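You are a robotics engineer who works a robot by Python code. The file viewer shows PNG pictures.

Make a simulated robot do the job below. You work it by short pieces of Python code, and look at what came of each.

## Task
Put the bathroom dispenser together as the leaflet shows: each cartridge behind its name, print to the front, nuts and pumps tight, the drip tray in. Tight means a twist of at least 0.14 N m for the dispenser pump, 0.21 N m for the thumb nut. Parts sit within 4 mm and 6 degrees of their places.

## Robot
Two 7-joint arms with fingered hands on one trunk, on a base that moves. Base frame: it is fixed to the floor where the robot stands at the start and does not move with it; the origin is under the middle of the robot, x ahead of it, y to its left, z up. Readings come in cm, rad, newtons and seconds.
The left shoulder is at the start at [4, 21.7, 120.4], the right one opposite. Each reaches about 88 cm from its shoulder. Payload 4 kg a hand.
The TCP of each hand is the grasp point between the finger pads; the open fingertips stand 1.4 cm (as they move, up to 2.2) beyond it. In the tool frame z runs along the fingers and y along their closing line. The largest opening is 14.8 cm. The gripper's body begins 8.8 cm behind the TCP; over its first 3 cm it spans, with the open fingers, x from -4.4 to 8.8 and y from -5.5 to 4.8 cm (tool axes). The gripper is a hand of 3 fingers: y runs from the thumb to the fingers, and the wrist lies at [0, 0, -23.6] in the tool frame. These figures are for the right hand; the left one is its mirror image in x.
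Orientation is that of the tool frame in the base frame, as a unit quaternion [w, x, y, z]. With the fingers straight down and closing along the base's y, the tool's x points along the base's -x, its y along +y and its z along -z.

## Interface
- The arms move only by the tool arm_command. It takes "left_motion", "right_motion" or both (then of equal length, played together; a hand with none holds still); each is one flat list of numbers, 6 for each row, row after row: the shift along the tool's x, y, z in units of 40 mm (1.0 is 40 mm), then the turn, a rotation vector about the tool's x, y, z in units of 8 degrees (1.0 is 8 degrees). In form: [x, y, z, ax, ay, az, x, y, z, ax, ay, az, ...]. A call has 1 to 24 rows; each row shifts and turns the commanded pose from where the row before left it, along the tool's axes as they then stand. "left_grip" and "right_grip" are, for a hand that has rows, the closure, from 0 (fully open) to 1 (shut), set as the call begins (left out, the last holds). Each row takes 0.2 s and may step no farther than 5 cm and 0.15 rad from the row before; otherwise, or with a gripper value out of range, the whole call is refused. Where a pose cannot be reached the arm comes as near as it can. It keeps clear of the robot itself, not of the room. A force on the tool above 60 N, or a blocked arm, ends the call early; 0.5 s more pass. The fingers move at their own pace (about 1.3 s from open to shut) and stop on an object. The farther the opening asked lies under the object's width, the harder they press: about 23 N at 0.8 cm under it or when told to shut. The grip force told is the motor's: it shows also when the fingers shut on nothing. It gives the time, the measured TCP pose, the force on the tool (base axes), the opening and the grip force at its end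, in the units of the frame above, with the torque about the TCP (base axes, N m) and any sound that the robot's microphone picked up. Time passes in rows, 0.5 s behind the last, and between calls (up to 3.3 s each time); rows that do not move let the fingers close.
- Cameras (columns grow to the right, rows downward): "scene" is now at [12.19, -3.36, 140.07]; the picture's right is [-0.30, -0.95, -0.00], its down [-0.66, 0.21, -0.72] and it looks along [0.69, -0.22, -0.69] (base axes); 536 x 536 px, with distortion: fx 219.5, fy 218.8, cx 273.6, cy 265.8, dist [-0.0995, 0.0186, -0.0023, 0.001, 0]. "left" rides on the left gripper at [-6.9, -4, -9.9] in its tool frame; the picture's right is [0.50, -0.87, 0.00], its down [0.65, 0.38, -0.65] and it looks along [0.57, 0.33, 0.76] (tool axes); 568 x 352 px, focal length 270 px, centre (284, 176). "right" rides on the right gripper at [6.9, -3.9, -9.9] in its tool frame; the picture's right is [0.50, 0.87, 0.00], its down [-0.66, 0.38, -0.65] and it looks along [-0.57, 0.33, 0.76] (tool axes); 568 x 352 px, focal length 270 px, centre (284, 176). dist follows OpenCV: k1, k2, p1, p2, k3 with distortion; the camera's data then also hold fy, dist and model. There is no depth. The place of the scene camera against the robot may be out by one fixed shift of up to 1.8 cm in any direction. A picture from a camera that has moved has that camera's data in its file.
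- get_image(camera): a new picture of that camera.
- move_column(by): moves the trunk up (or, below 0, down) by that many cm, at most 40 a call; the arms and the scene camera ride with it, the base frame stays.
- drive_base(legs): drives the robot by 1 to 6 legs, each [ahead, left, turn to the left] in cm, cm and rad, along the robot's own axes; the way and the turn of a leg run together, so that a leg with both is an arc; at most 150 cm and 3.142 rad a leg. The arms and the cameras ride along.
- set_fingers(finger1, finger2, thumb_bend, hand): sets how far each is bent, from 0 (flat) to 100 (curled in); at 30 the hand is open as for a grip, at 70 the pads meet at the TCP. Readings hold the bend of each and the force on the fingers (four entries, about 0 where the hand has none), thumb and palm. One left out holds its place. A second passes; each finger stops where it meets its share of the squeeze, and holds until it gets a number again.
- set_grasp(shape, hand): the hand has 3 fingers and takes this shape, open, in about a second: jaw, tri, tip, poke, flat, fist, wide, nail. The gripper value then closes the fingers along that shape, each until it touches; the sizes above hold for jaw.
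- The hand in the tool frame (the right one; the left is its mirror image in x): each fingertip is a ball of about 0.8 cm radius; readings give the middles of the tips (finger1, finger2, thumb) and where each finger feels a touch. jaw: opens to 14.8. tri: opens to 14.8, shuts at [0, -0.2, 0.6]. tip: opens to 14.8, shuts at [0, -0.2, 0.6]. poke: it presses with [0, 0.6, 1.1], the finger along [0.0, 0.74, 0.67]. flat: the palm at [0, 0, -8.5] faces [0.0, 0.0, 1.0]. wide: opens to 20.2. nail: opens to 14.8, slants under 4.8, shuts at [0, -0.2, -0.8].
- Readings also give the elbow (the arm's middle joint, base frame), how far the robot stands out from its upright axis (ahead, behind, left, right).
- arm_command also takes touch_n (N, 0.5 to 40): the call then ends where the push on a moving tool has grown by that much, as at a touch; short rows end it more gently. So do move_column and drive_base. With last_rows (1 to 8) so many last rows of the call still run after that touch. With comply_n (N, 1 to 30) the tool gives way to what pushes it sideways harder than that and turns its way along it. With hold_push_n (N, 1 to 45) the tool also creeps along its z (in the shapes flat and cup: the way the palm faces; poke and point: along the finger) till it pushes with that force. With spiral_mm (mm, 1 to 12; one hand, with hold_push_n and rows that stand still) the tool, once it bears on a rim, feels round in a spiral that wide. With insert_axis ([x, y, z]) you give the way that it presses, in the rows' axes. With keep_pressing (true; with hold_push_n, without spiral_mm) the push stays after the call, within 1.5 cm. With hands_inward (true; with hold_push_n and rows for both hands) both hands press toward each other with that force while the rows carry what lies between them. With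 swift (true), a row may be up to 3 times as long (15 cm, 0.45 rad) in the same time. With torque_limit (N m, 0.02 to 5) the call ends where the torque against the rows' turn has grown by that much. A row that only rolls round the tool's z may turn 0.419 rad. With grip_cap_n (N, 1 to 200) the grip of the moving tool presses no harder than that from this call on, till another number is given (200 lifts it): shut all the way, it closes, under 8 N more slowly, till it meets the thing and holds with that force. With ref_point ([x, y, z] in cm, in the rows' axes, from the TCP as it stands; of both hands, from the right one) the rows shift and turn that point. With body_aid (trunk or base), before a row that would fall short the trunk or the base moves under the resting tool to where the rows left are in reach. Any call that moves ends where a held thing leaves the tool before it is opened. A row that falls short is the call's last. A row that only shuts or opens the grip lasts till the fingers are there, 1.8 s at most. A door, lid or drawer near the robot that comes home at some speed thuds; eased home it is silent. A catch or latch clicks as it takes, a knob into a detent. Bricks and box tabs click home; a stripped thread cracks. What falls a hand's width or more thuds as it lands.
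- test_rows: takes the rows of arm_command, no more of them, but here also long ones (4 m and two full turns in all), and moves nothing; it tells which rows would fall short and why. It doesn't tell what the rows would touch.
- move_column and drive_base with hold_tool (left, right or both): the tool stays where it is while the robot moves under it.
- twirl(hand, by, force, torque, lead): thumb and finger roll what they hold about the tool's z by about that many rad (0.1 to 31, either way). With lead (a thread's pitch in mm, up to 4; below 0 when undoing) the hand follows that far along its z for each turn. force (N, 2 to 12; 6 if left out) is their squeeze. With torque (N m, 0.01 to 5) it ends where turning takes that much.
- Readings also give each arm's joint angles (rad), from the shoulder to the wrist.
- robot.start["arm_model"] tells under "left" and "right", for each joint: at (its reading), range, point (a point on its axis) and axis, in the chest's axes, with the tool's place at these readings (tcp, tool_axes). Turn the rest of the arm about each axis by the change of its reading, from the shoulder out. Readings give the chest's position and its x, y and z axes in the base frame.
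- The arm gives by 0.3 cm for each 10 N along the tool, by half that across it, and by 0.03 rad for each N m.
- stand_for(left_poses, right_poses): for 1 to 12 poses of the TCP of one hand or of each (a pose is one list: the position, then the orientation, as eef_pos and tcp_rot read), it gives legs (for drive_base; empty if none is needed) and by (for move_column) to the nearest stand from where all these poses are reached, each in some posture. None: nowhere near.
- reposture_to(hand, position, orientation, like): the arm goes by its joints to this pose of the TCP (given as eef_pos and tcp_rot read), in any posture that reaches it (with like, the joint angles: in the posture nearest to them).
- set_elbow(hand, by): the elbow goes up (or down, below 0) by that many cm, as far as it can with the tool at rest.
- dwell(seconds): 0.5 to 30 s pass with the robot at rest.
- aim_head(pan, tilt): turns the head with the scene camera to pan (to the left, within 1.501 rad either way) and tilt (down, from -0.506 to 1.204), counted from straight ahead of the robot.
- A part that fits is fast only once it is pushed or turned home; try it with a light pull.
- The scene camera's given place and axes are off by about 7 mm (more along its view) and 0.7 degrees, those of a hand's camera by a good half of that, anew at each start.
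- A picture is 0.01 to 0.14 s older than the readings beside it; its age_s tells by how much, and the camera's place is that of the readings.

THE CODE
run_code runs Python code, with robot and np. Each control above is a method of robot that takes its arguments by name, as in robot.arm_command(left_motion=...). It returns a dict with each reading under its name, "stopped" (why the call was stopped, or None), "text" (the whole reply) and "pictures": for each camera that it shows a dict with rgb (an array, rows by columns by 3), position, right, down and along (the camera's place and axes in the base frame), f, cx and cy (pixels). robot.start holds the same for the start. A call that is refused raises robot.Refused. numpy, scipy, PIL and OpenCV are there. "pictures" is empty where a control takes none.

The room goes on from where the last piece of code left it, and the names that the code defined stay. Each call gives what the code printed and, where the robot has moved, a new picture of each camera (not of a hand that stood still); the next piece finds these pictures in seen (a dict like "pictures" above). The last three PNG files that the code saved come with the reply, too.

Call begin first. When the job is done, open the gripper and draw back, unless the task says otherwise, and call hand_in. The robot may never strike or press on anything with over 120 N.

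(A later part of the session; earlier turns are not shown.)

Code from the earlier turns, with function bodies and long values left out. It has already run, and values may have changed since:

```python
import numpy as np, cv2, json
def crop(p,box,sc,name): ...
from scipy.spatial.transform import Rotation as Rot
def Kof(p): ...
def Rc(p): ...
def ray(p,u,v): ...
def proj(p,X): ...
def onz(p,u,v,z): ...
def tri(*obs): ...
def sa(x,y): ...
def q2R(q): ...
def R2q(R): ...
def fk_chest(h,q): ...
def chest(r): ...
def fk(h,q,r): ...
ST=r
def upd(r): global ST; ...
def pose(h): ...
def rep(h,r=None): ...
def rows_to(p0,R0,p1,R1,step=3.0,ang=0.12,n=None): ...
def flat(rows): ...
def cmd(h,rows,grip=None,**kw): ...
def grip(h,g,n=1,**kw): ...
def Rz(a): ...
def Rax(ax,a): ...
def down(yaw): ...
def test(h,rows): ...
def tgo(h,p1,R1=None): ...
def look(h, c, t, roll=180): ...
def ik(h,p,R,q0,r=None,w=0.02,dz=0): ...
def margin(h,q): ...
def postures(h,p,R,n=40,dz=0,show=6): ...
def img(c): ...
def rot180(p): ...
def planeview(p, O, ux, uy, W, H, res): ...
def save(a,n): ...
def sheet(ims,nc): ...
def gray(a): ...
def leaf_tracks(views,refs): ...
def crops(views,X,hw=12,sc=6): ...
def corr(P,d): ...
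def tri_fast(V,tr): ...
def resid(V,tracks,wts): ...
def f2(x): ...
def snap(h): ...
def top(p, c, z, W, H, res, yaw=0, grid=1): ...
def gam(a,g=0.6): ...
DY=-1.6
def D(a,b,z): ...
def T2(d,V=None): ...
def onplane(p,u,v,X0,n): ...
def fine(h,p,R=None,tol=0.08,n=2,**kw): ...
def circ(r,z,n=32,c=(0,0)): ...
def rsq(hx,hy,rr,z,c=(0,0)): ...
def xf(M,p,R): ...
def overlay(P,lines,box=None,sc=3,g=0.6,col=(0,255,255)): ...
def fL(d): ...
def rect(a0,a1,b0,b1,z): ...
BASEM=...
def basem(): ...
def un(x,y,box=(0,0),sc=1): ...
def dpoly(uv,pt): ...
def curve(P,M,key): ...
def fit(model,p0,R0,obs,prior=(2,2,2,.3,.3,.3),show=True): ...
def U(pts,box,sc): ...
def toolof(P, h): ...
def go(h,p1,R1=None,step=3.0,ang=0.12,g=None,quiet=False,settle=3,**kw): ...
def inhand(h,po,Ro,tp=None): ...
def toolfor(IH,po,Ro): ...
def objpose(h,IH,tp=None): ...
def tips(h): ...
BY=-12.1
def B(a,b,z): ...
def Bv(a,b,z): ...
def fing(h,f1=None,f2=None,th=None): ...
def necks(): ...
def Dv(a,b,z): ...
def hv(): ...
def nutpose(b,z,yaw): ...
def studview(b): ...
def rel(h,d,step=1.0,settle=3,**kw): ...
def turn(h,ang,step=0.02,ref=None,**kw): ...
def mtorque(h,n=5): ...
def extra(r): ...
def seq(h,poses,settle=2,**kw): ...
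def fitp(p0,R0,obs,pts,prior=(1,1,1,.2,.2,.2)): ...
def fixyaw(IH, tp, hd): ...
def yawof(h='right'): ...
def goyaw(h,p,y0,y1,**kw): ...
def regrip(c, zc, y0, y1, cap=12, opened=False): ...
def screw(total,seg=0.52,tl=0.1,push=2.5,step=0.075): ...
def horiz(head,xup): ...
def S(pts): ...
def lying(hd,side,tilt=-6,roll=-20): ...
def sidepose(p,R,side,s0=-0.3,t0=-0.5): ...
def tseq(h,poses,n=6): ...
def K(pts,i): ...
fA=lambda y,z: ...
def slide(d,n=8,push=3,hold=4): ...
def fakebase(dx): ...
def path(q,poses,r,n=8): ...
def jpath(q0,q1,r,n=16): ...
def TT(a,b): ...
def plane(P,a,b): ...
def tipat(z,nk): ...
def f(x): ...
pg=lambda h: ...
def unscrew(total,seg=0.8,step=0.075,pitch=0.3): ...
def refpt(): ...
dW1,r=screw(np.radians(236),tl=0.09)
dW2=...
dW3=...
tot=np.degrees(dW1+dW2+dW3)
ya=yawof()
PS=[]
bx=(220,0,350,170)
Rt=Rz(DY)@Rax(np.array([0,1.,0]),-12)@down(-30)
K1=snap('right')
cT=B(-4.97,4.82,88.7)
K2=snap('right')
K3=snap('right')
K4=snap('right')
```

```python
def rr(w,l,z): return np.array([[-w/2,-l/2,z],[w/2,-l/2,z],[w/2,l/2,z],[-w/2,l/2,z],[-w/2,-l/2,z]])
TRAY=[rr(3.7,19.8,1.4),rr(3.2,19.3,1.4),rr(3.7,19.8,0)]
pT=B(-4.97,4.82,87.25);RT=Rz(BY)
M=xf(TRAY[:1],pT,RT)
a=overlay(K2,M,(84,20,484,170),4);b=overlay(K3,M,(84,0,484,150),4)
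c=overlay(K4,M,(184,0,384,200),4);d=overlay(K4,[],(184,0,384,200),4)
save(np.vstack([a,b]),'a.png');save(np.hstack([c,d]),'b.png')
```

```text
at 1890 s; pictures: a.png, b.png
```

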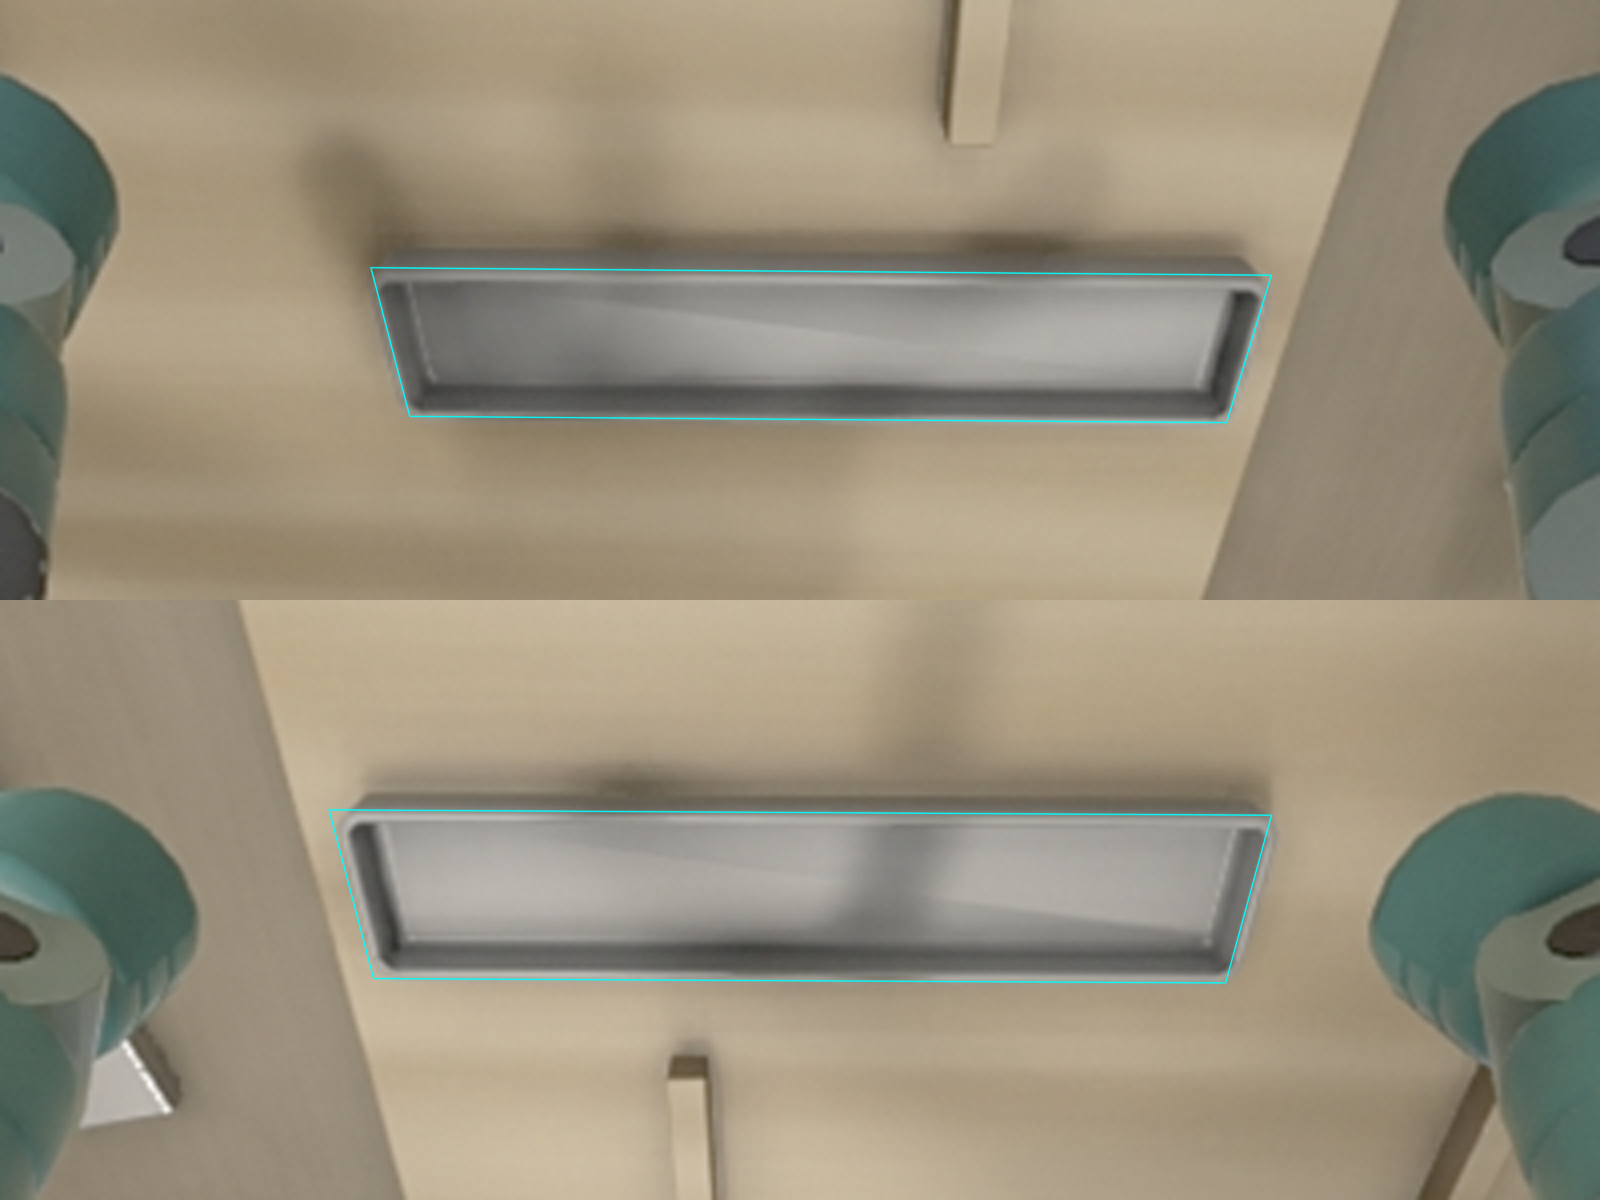

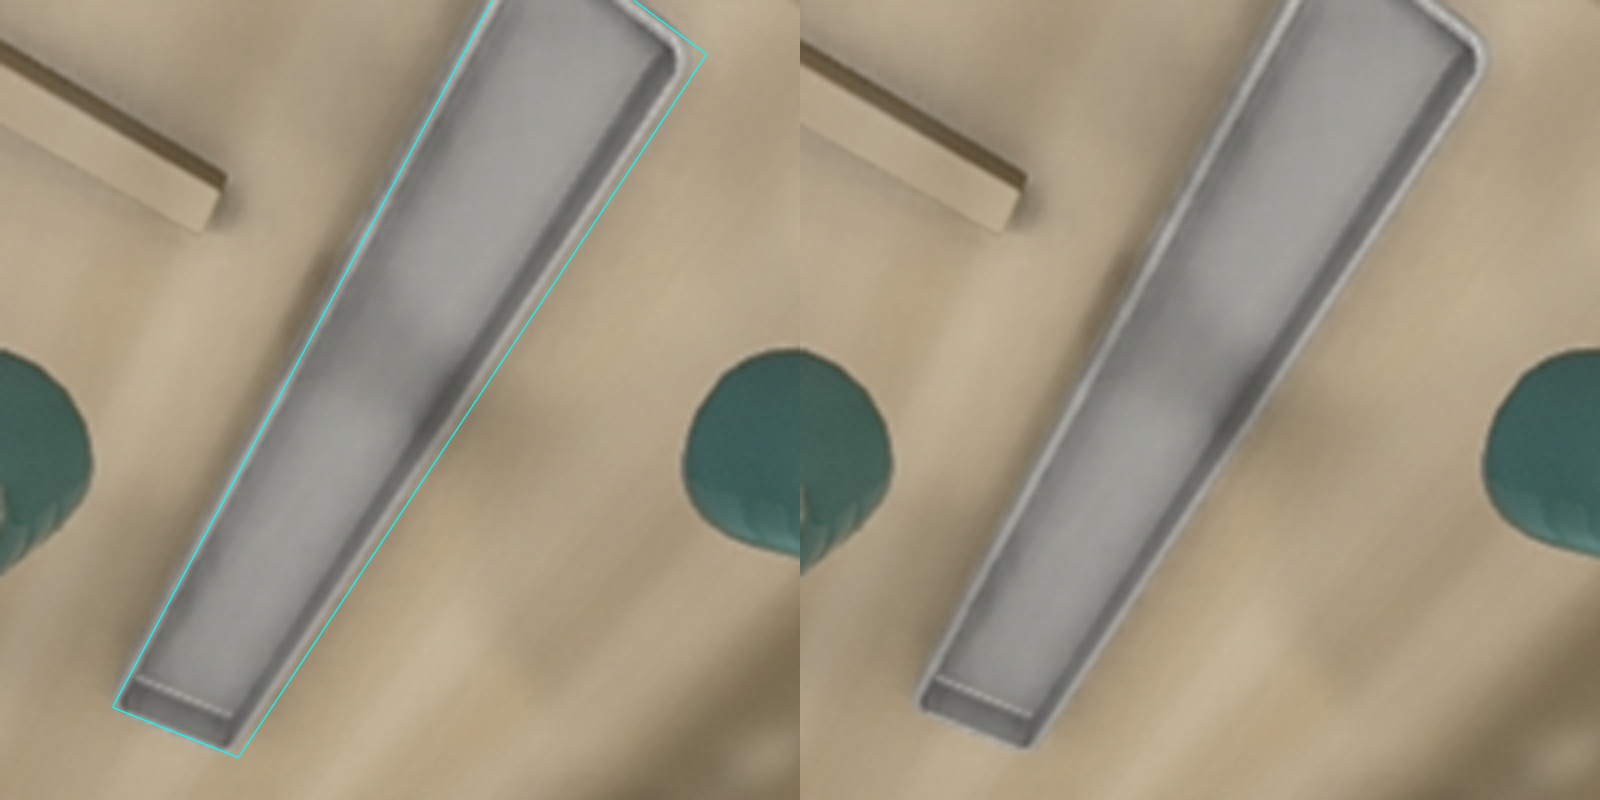

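```python
Yax=np.array([0,1.,0])
RgT=Rz(BY)@Rax(Yax,-5)@down(270);RpT=Rz(DY)@Rax(Yax,-10)@down(270);TIP=np.array([0.06,-0.13,0.6])
pT=B(-5.03,4.78,87.2)
wall=lambda z,da=0:pT+RT@np.array([-1.725+da,0,z])-RgT@TIP
pk=lambda a,z:D(a,0,z)-RpT@TIP
grip('right',0.76,grip_cap_n=20);tips('right')
tseq('right',[(wall(1),RgT),(wall(8),RgT),(pk(-15,94),RpT),(pk(-7,90),RpT),(pk(-7,88.3),RpT)],n=4)
r=go('right',wall(4,0.1),RgT,step=1.5,touch_n=4)
K5=snap('right')
r=go('right',wall(2.6,0.1),RgT,step=0.5,touch_n=2.5)
K6=snap('right')
M=xf(TRAY[:2],pT,RT)
save(np.hstack([overlay(K5,M,(170,20,400,260),4),overlay(K6,[],(170,20,400,260),4)]),'a.png')
```

```text
tips r [2.49 2.54 2.6 ] z [0.57 0.55 0.64] ff [0.1, 0.0, 0.0, 0.0, 0.1, 0.0] w 3.53 F [0.2, 0.4, -0.3]
every row is in reach
right fingertips at the last pose, as now bent (base frame): [[52.4, 0.9, 88.6], [52.4, -3.5, 88.6], [48.6, -1.2, 87.9]]
right at [ 50.87 -33.79  91.67] err [-0.07  0.1  -0.14] ang 0.3 F [0.2, -0.1, -0.6] w 3.54 q [1.41, 1.117, -1.836, 2.021, -2.318, 1.419, -2.347] el [31.11, -53.01, 125.32] stop None
right at [ 50.98 -33.94  90.42] err [ 0.04 -0.05  0.01] ang 0.3 F [-0.1, 0.6, 0.5] w 3.54 q [1.382, 1.108, -1.838, 2.002, -2.327, 1.391, -2.339] el [31.3, -52.95, 124.7] stop None
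at 1897 s; pictures: scene, right, a.png
```

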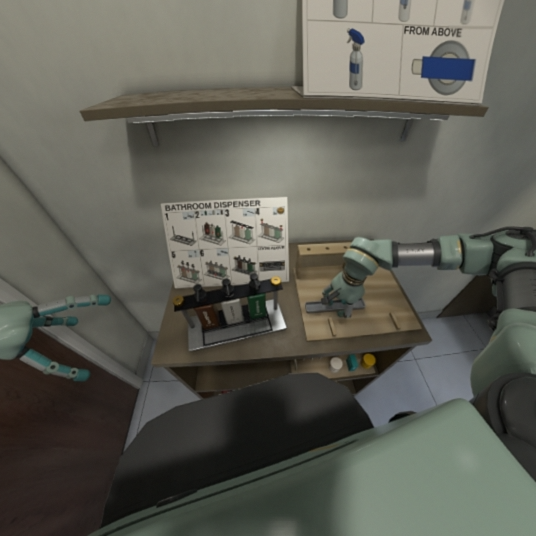

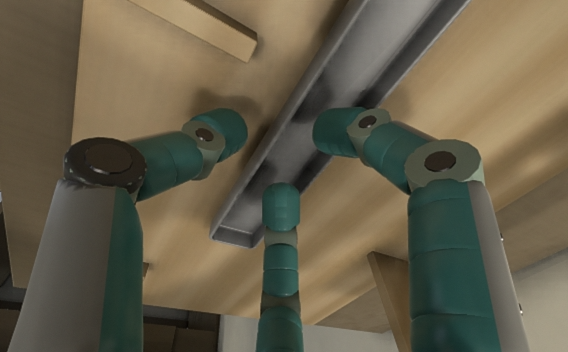

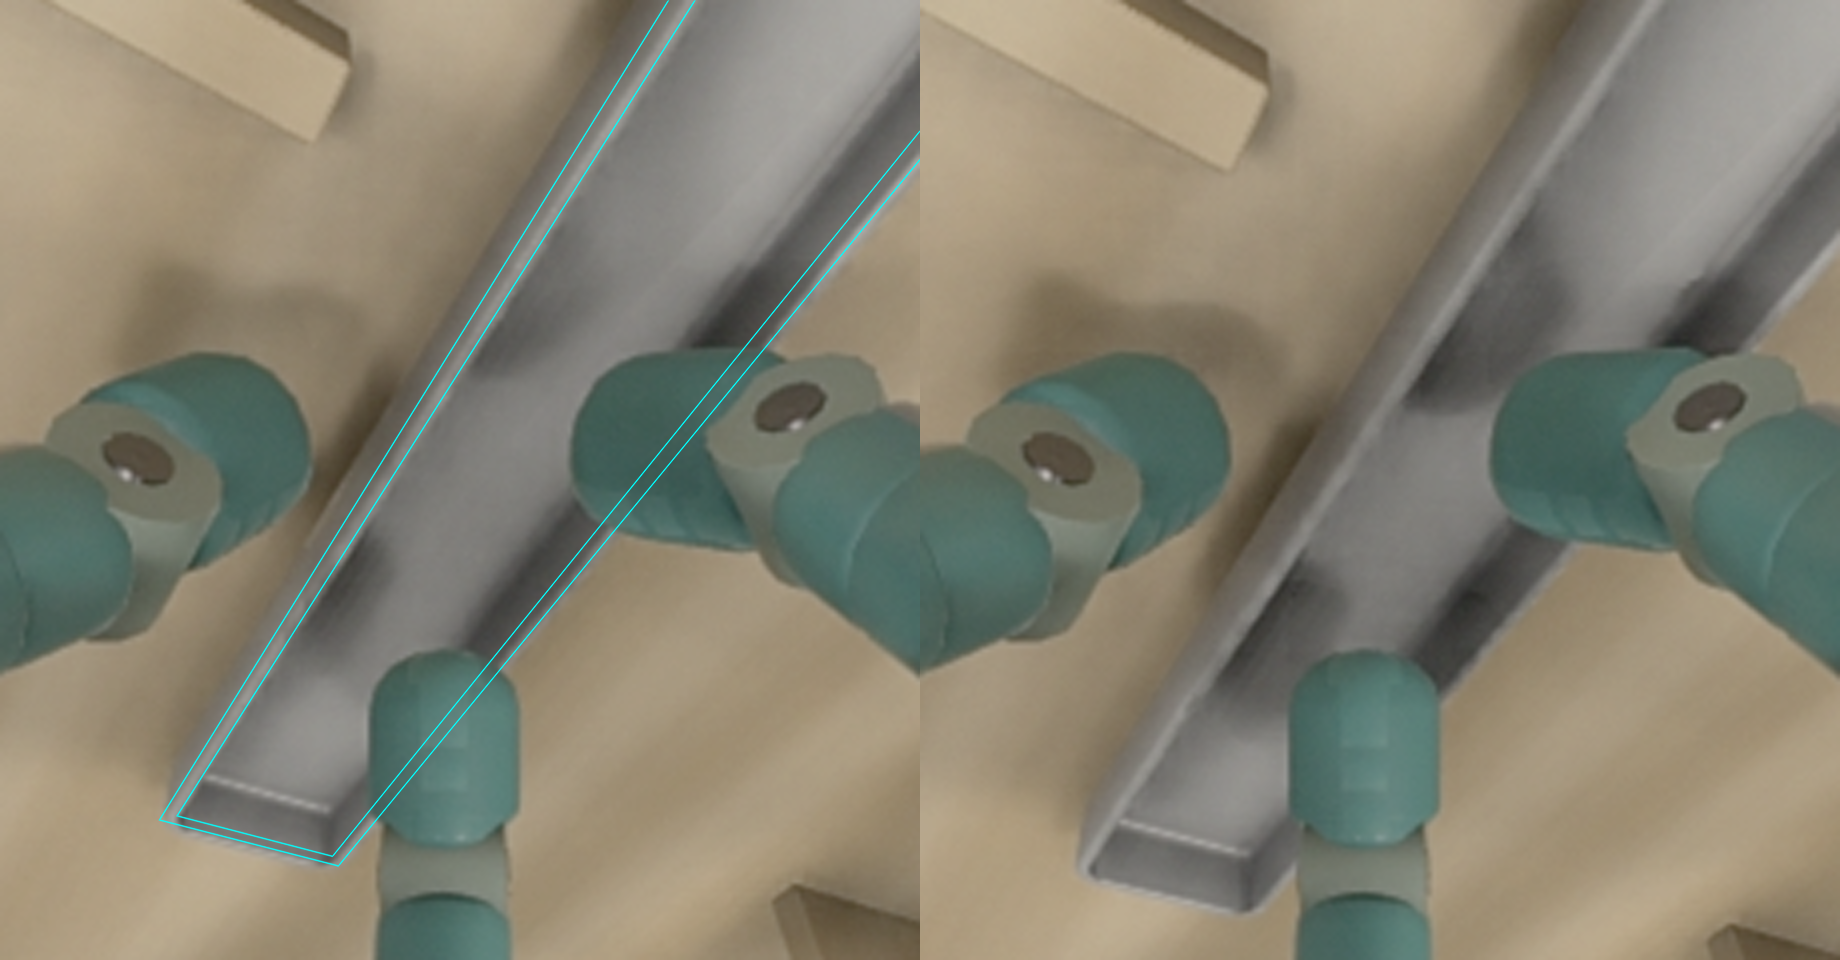

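```python
r=go('right',wall(0.6,0.05),RgT,step=0.15,touch_n=1.8,settle=0);tips('right')
p,R=pose('right');zt=(p+R@TIP)[2];print('tip level',zt)
r=go('right',wall(max(zt-87.2,0.75)+0.15,0.0),RgT,step=0.1)
grip('right',1.0,grip_cap_n=5);tips('right')
r=grip('right',1.0,n=4,grip_cap_n=10);tips('right');print(r.get('right_touch'),r['right_fingertips'],r['right_finger_force'])
K7=snap('right')
M=xf(TRAY[:2],pT,RT)
save(np.hstack([overlay(K7,M,(170,20,400,270),4),overlay(K7,[],(170,20,400,270),4)]),'a.png')
```

```text
right at [ 50.94 -33.82  88.75] err [0.05 0.06 0.34] ang 0.6 F [-1.2, 0.6, 1.6] w 3.53 q [1.346, 1.087, -1.847, 1.974, -2.347, 1.36, -2.325] el [31.72, -52.46, 123.6] stop stopped in row 14 (right hand): the force on the tool changed by as much as was asked; the commanded pose now lies on the row's line, as far along as the tool got
  > stopped in row 14 (right hand): the force on the tool changed by as much as was asked; the commanded pose now lies on the row's line, as far along as the tool got
tips r [2.6  2.54 2.6 ] z [0.65 0.55 0.64] ff [2.1, 0.0, 0.1, 0.0, 0.0, 0.1] w 3.53 F [-1.2, 0.6, 1.6]
tip level 88.14072233206124
right at [ 50.76 -34.01  88.87] err [-0.08 -0.14 -0.03] ang 0.3 F [0.2, 0.4, 0.2] w 3.54 q [1.347, 1.091, -1.845, 1.977, -2.347, 1.365, -2.32] el [31.52, -52.87, 123.85] stop None
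tips r [0.96 0.71 1.28] z [0.62 0.73 0.57] ff [0.1, 2.2, 0.0, 0.0, 1.5, 0.0] w 0.28 F [0.3, -1.1, 0.6]
tips r [0.64 0.65 1.06] z [0.57 0.52 0.65] ff [11.7, 0.0, 0.0, 0.0, 9.4, 0.0] w 0.27 F [-0.1, 0.2, -0.1]
[[0.38, -0.01, 0.73], None, [0.0, -0.53, 0.56]] [[0.56, 0.32, 0.57], [-0.54, 0.37, 0.52], [-0.03, -1.06, 0.65]] 10.5
at 1905 s; pictures: scene, right, a.png
```

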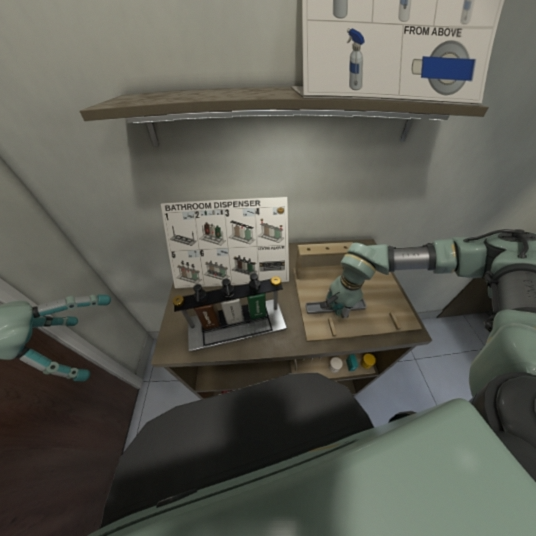

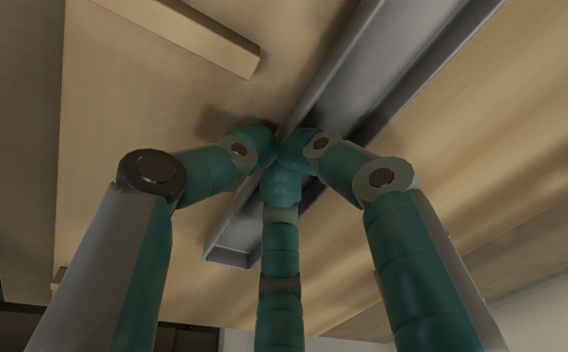

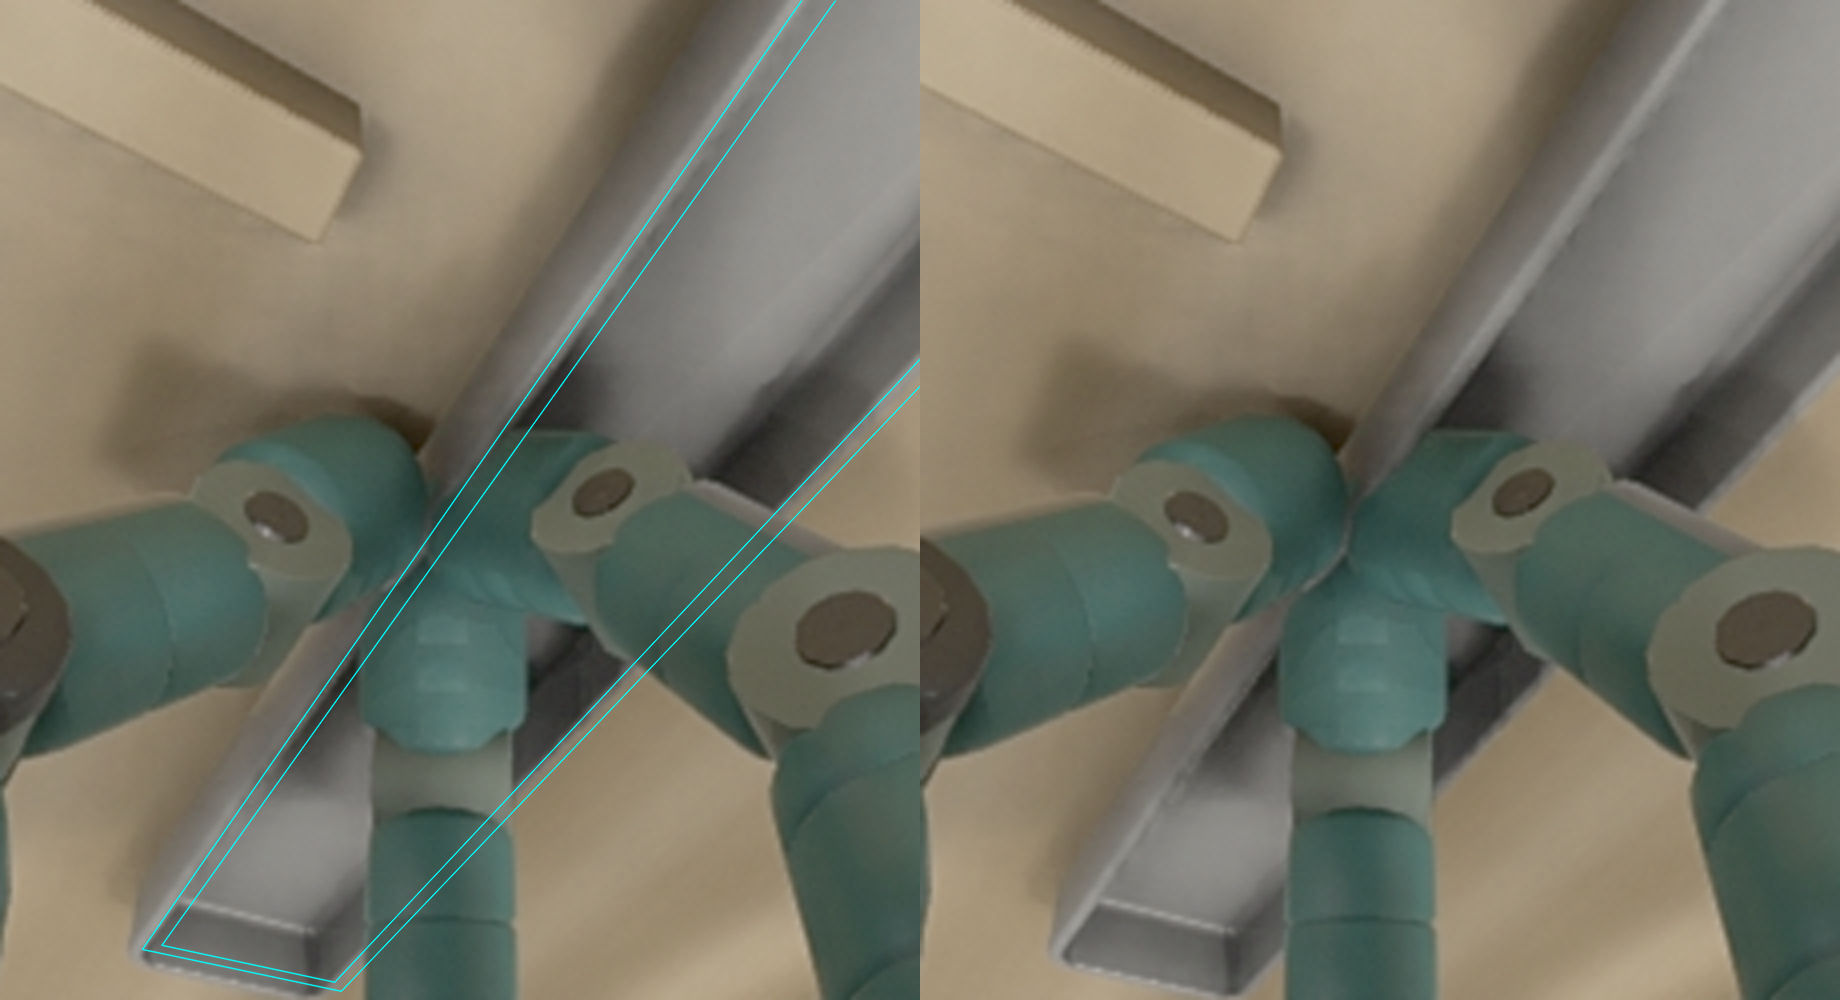

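```python
r=grip('right',1.0,n=3,grip_cap_n=14);tips('right');print(r.get('right_touch'))
r=rel('right',[0,0,1.0],step=0.2);tips('right');print(r.get('right_touch'))
r=upd(robot.dwell(seconds=1.5));tips('right');print(r['right_mean force'])
K8=snap('right');S8=snap('scene')
save(np.hstack([overlay(K7,[],(170,0,470,290),3),overlay(K8,[],(170,0,470,290),3)]),'a.png')
```

```text
tips r [0.64 0.65 0.95] z [0.55 0.52 0.62] ff [0.1, 0.0, 0.1, 0.0, 12.5, 0.1] w 0.26 F [-0.2, 0.6, -0.1]
[None, None, [0.07, -0.43, 0.56]]
right at [ 50.95 -33.98  89.98] moved [0.18 0.03 1.12] F [-0.8, -0.3, 0.0] T [-0.03, -0.02, 0.01] stop None
tips r [0.64 0.65 0.95] z [0.55 0.52 0.62] ff [0.1, 0.0, 0.0, 0.0, 12.4, 0.0] w 0.26 F [-0.8, -0.3, 0.0]
[None, None, [0.01, -0.42, 0.58]]
tips r [0.64 0.65 0.95] z [0.55 0.52 0.62] ff [0.0, 0.0, 0.1, 0.0, 12.5, 0.0] w 0.26 F [-0.2, -0.5, 0.1]
[-0.19, 0.11, -0.22]
at 1908 s; pictures: scene, right, a.png
```

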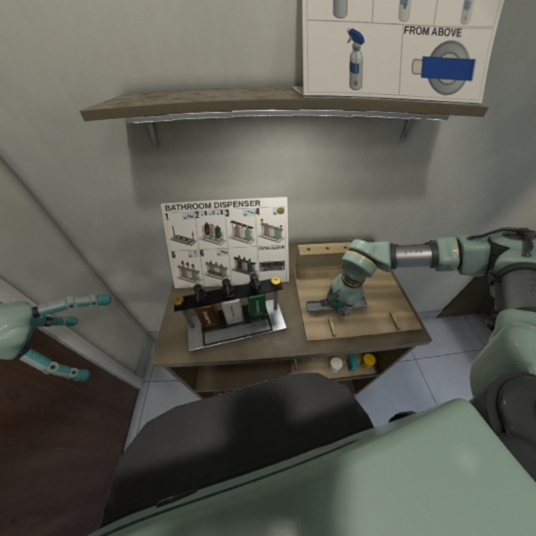

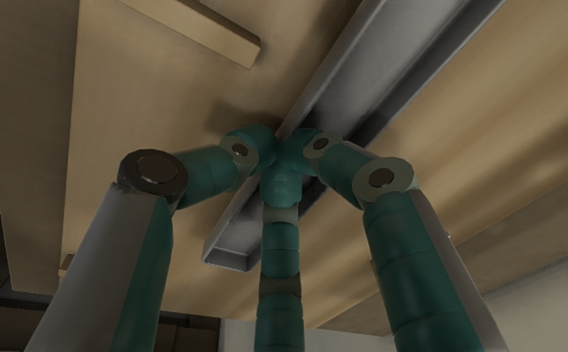

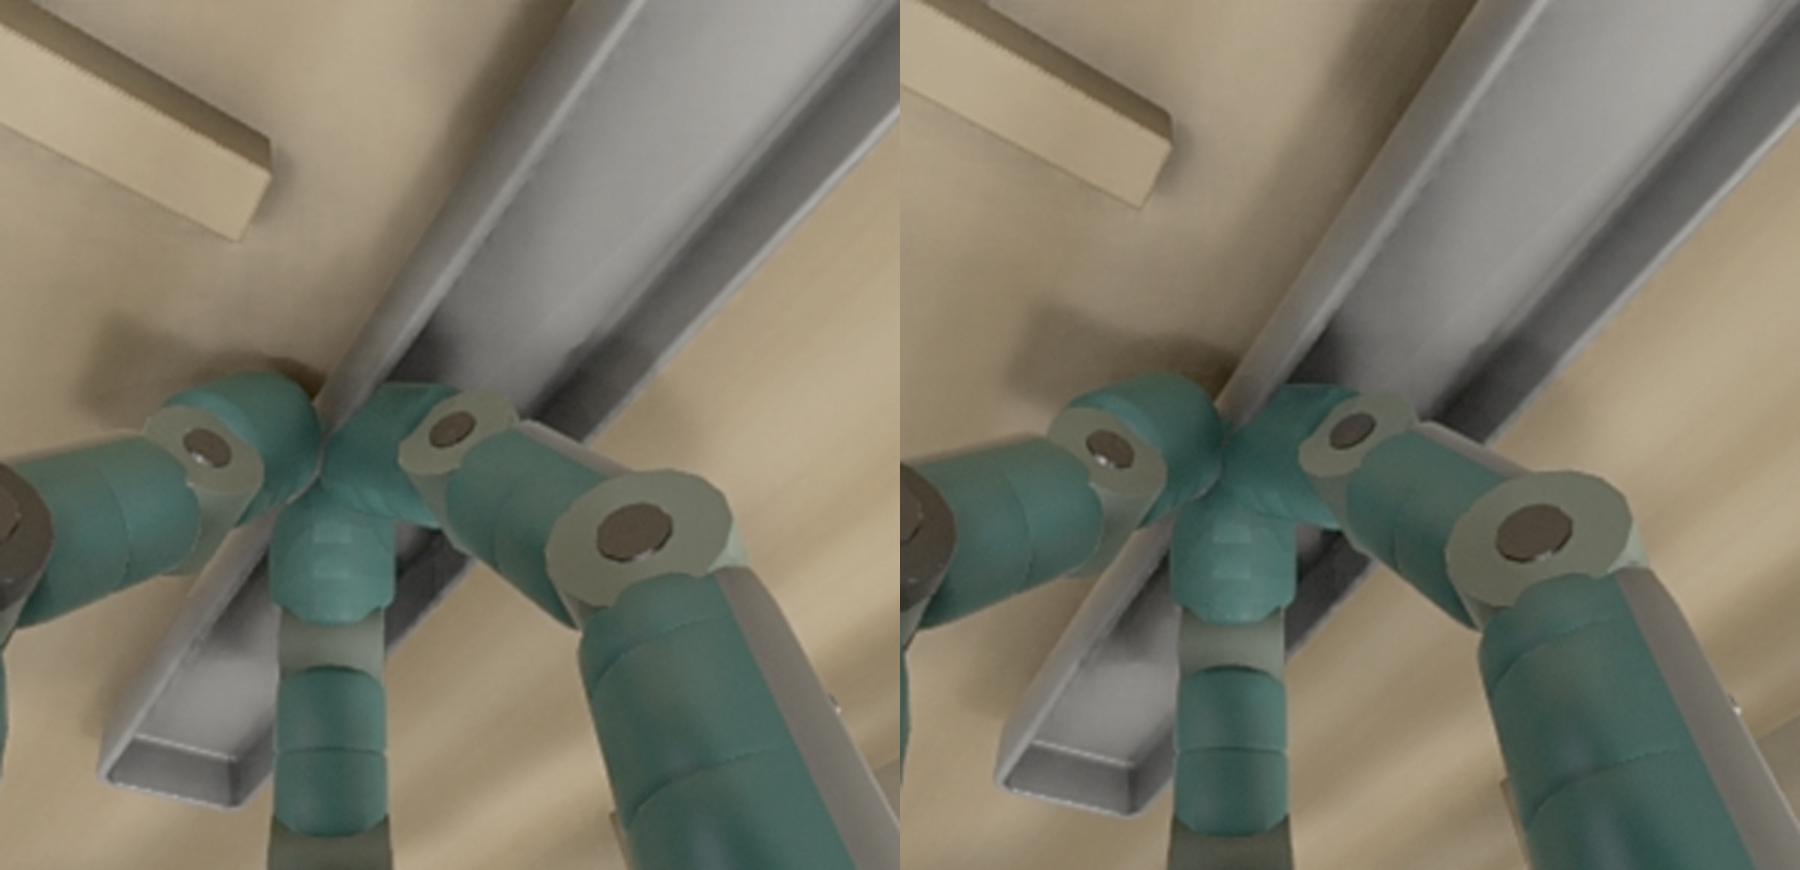

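```python
r=rel('right',[0,0,2.5],step=0.5)
K9=snap('right')
pLf,RLf=look('left',D(-8,38,102),D(-5,0,90),180);print(pLf);tgo('left',pLf,RLf)
q=ik('left',pLf,RLf,ST['left_joint angles']);print(q,fk('left',q,ST)[2][3:].round(0))
r=go('right',pk(-13,92)+[0,-18,0],RpT,step=1.2,ang=0.04,touch_n=3,quiet=True)
r=go('right',pk(-12,91.5),RpT,step=1.2,touch_n=3);tips('right')
K10=snap('right')
save(np.hstack([overlay(K9,[],(170,0,470,290),3),overlay(K10,[],(170,0,470,290),3)]),'a.png')
```

```text
right at [ 50.89 -33.99  92.31] moved [-0.07 -0.01  2.34] F [-0.1, 0.3, -0.2] T [-0.01, 0.03, 0.02] stop None
[51.72 24.95 97.74]
every row is in reach
left fingertips at the last pose, as now bent (base frame): [[44.4, 27.7, 95.1], [52.0, 17.6, 101.5], [58.6, 28.5, 95.1]]
[ 0.96  1.12 -1.13  1.91 -1.83  1.38  0.82] [[ 28.  54. 119.]
 [ 37.  50. 118.]
 [ 51.  37. 118.]
 [ 51.  34. 113.]]
right at [46.12 -1.28 92.25] err [ 0.06 -0.09  0.14] ang 0.4 F [0.4, -0.7, -0.6] w 0.26 q [1.335, 0.264, -1.796, 2.115, -2.66, 1.826, -1.78] el [47.56, -28.44, 120.35] stop None
tips r [0.64 0.65 0.95] z [0.55 0.52 0.62] ff [0.1, 0.1, 0.0, 0.0, 12.5, 0.1] w 0.26 F [0.4, -0.7, -0.6]
at 1926 s; pictures: scene, right, a.png
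```

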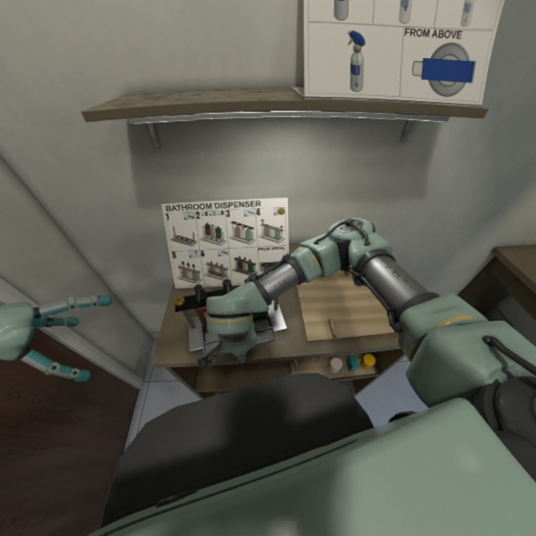

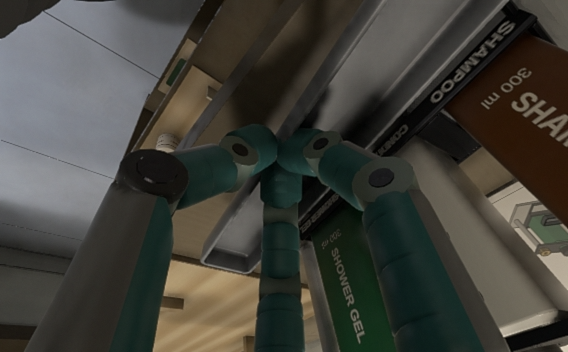

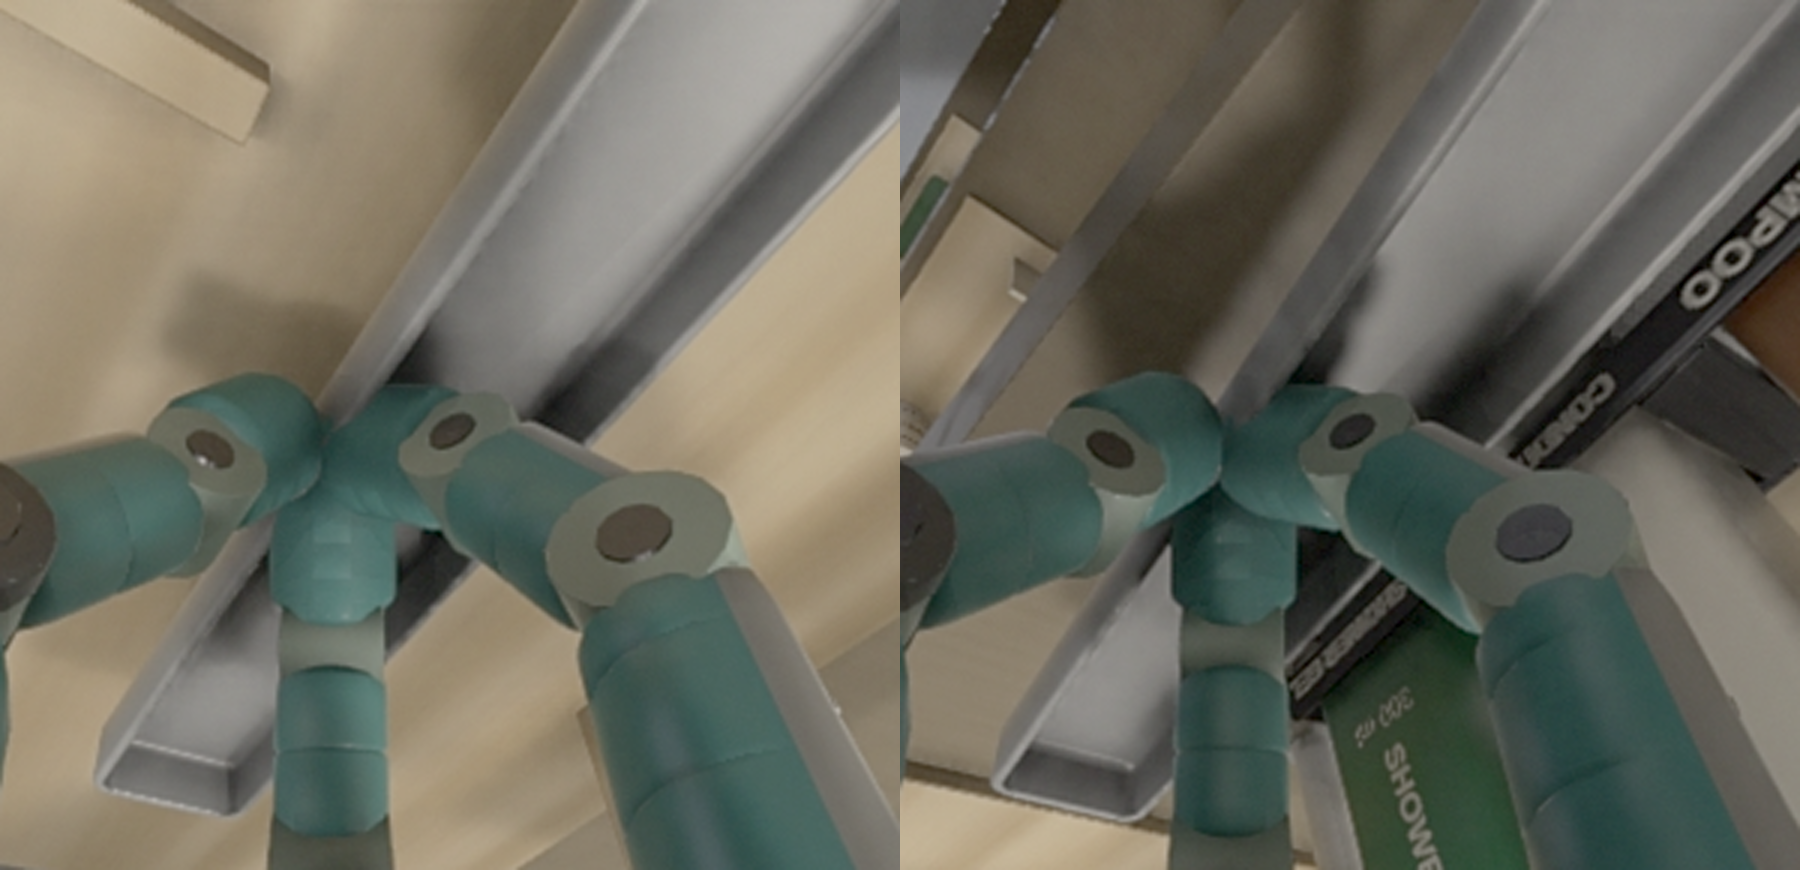

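```python
r=go('left',pLf,RLf,step=2)
L11=snap('left');K11=snap('right')
IHT=inhand('right',pT+RT@np.array([-0.15,0,0]),RT,K7['tool'])
po,Ro=objpose('right',IHT);print(po,Rot.from_matrix(Ro).as_euler('ZYX',degrees=True))
M=xf(TRAY,po,Ro)
bl=(200,60,370,280)
save(np.hstack([overlay(L11,M+basem()[:2],bl,5),overlay(L11,[],bl,5)]),'a.png')
save(np.hstack([overlay(K11,M,(170,0,470,290),3),overlay(K11,[],(170,0,470,290),3)]),'b.png')
print([m.round(2).tolist() for m in BASEM[:2]])
```

```text
left at [51.75 24.97 97.69] err [ 0.03  0.02 -0.05] ang 0.0 F [0.3, -0.4, -0.4] w 14.78 q [0.958, 1.133, -1.134, 1.925, -1.826, 1.368, 0.834] el [27.95, 53.56, 119.81] stop None
[47.81 -1.12 90.74] [-1.2  -5.23  0.16]
[[[-7.75, -15.0, 87.15], [3.75, -15.0, 87.15], [3.75, 15.0, 87.15], [-7.75, 15.0, 87.15], [-7.75, -15.0, 87.15]], [[-2.8, -10.3, 88.35], [2.8, -10.3, 88.35], [2.8, -4.7, 88.35], [-2.8, -4.7, 88.35], [-2.8, -10.3, 88.35]]]
at 1929 s; pictures: scene, left, a.png, b.png
```

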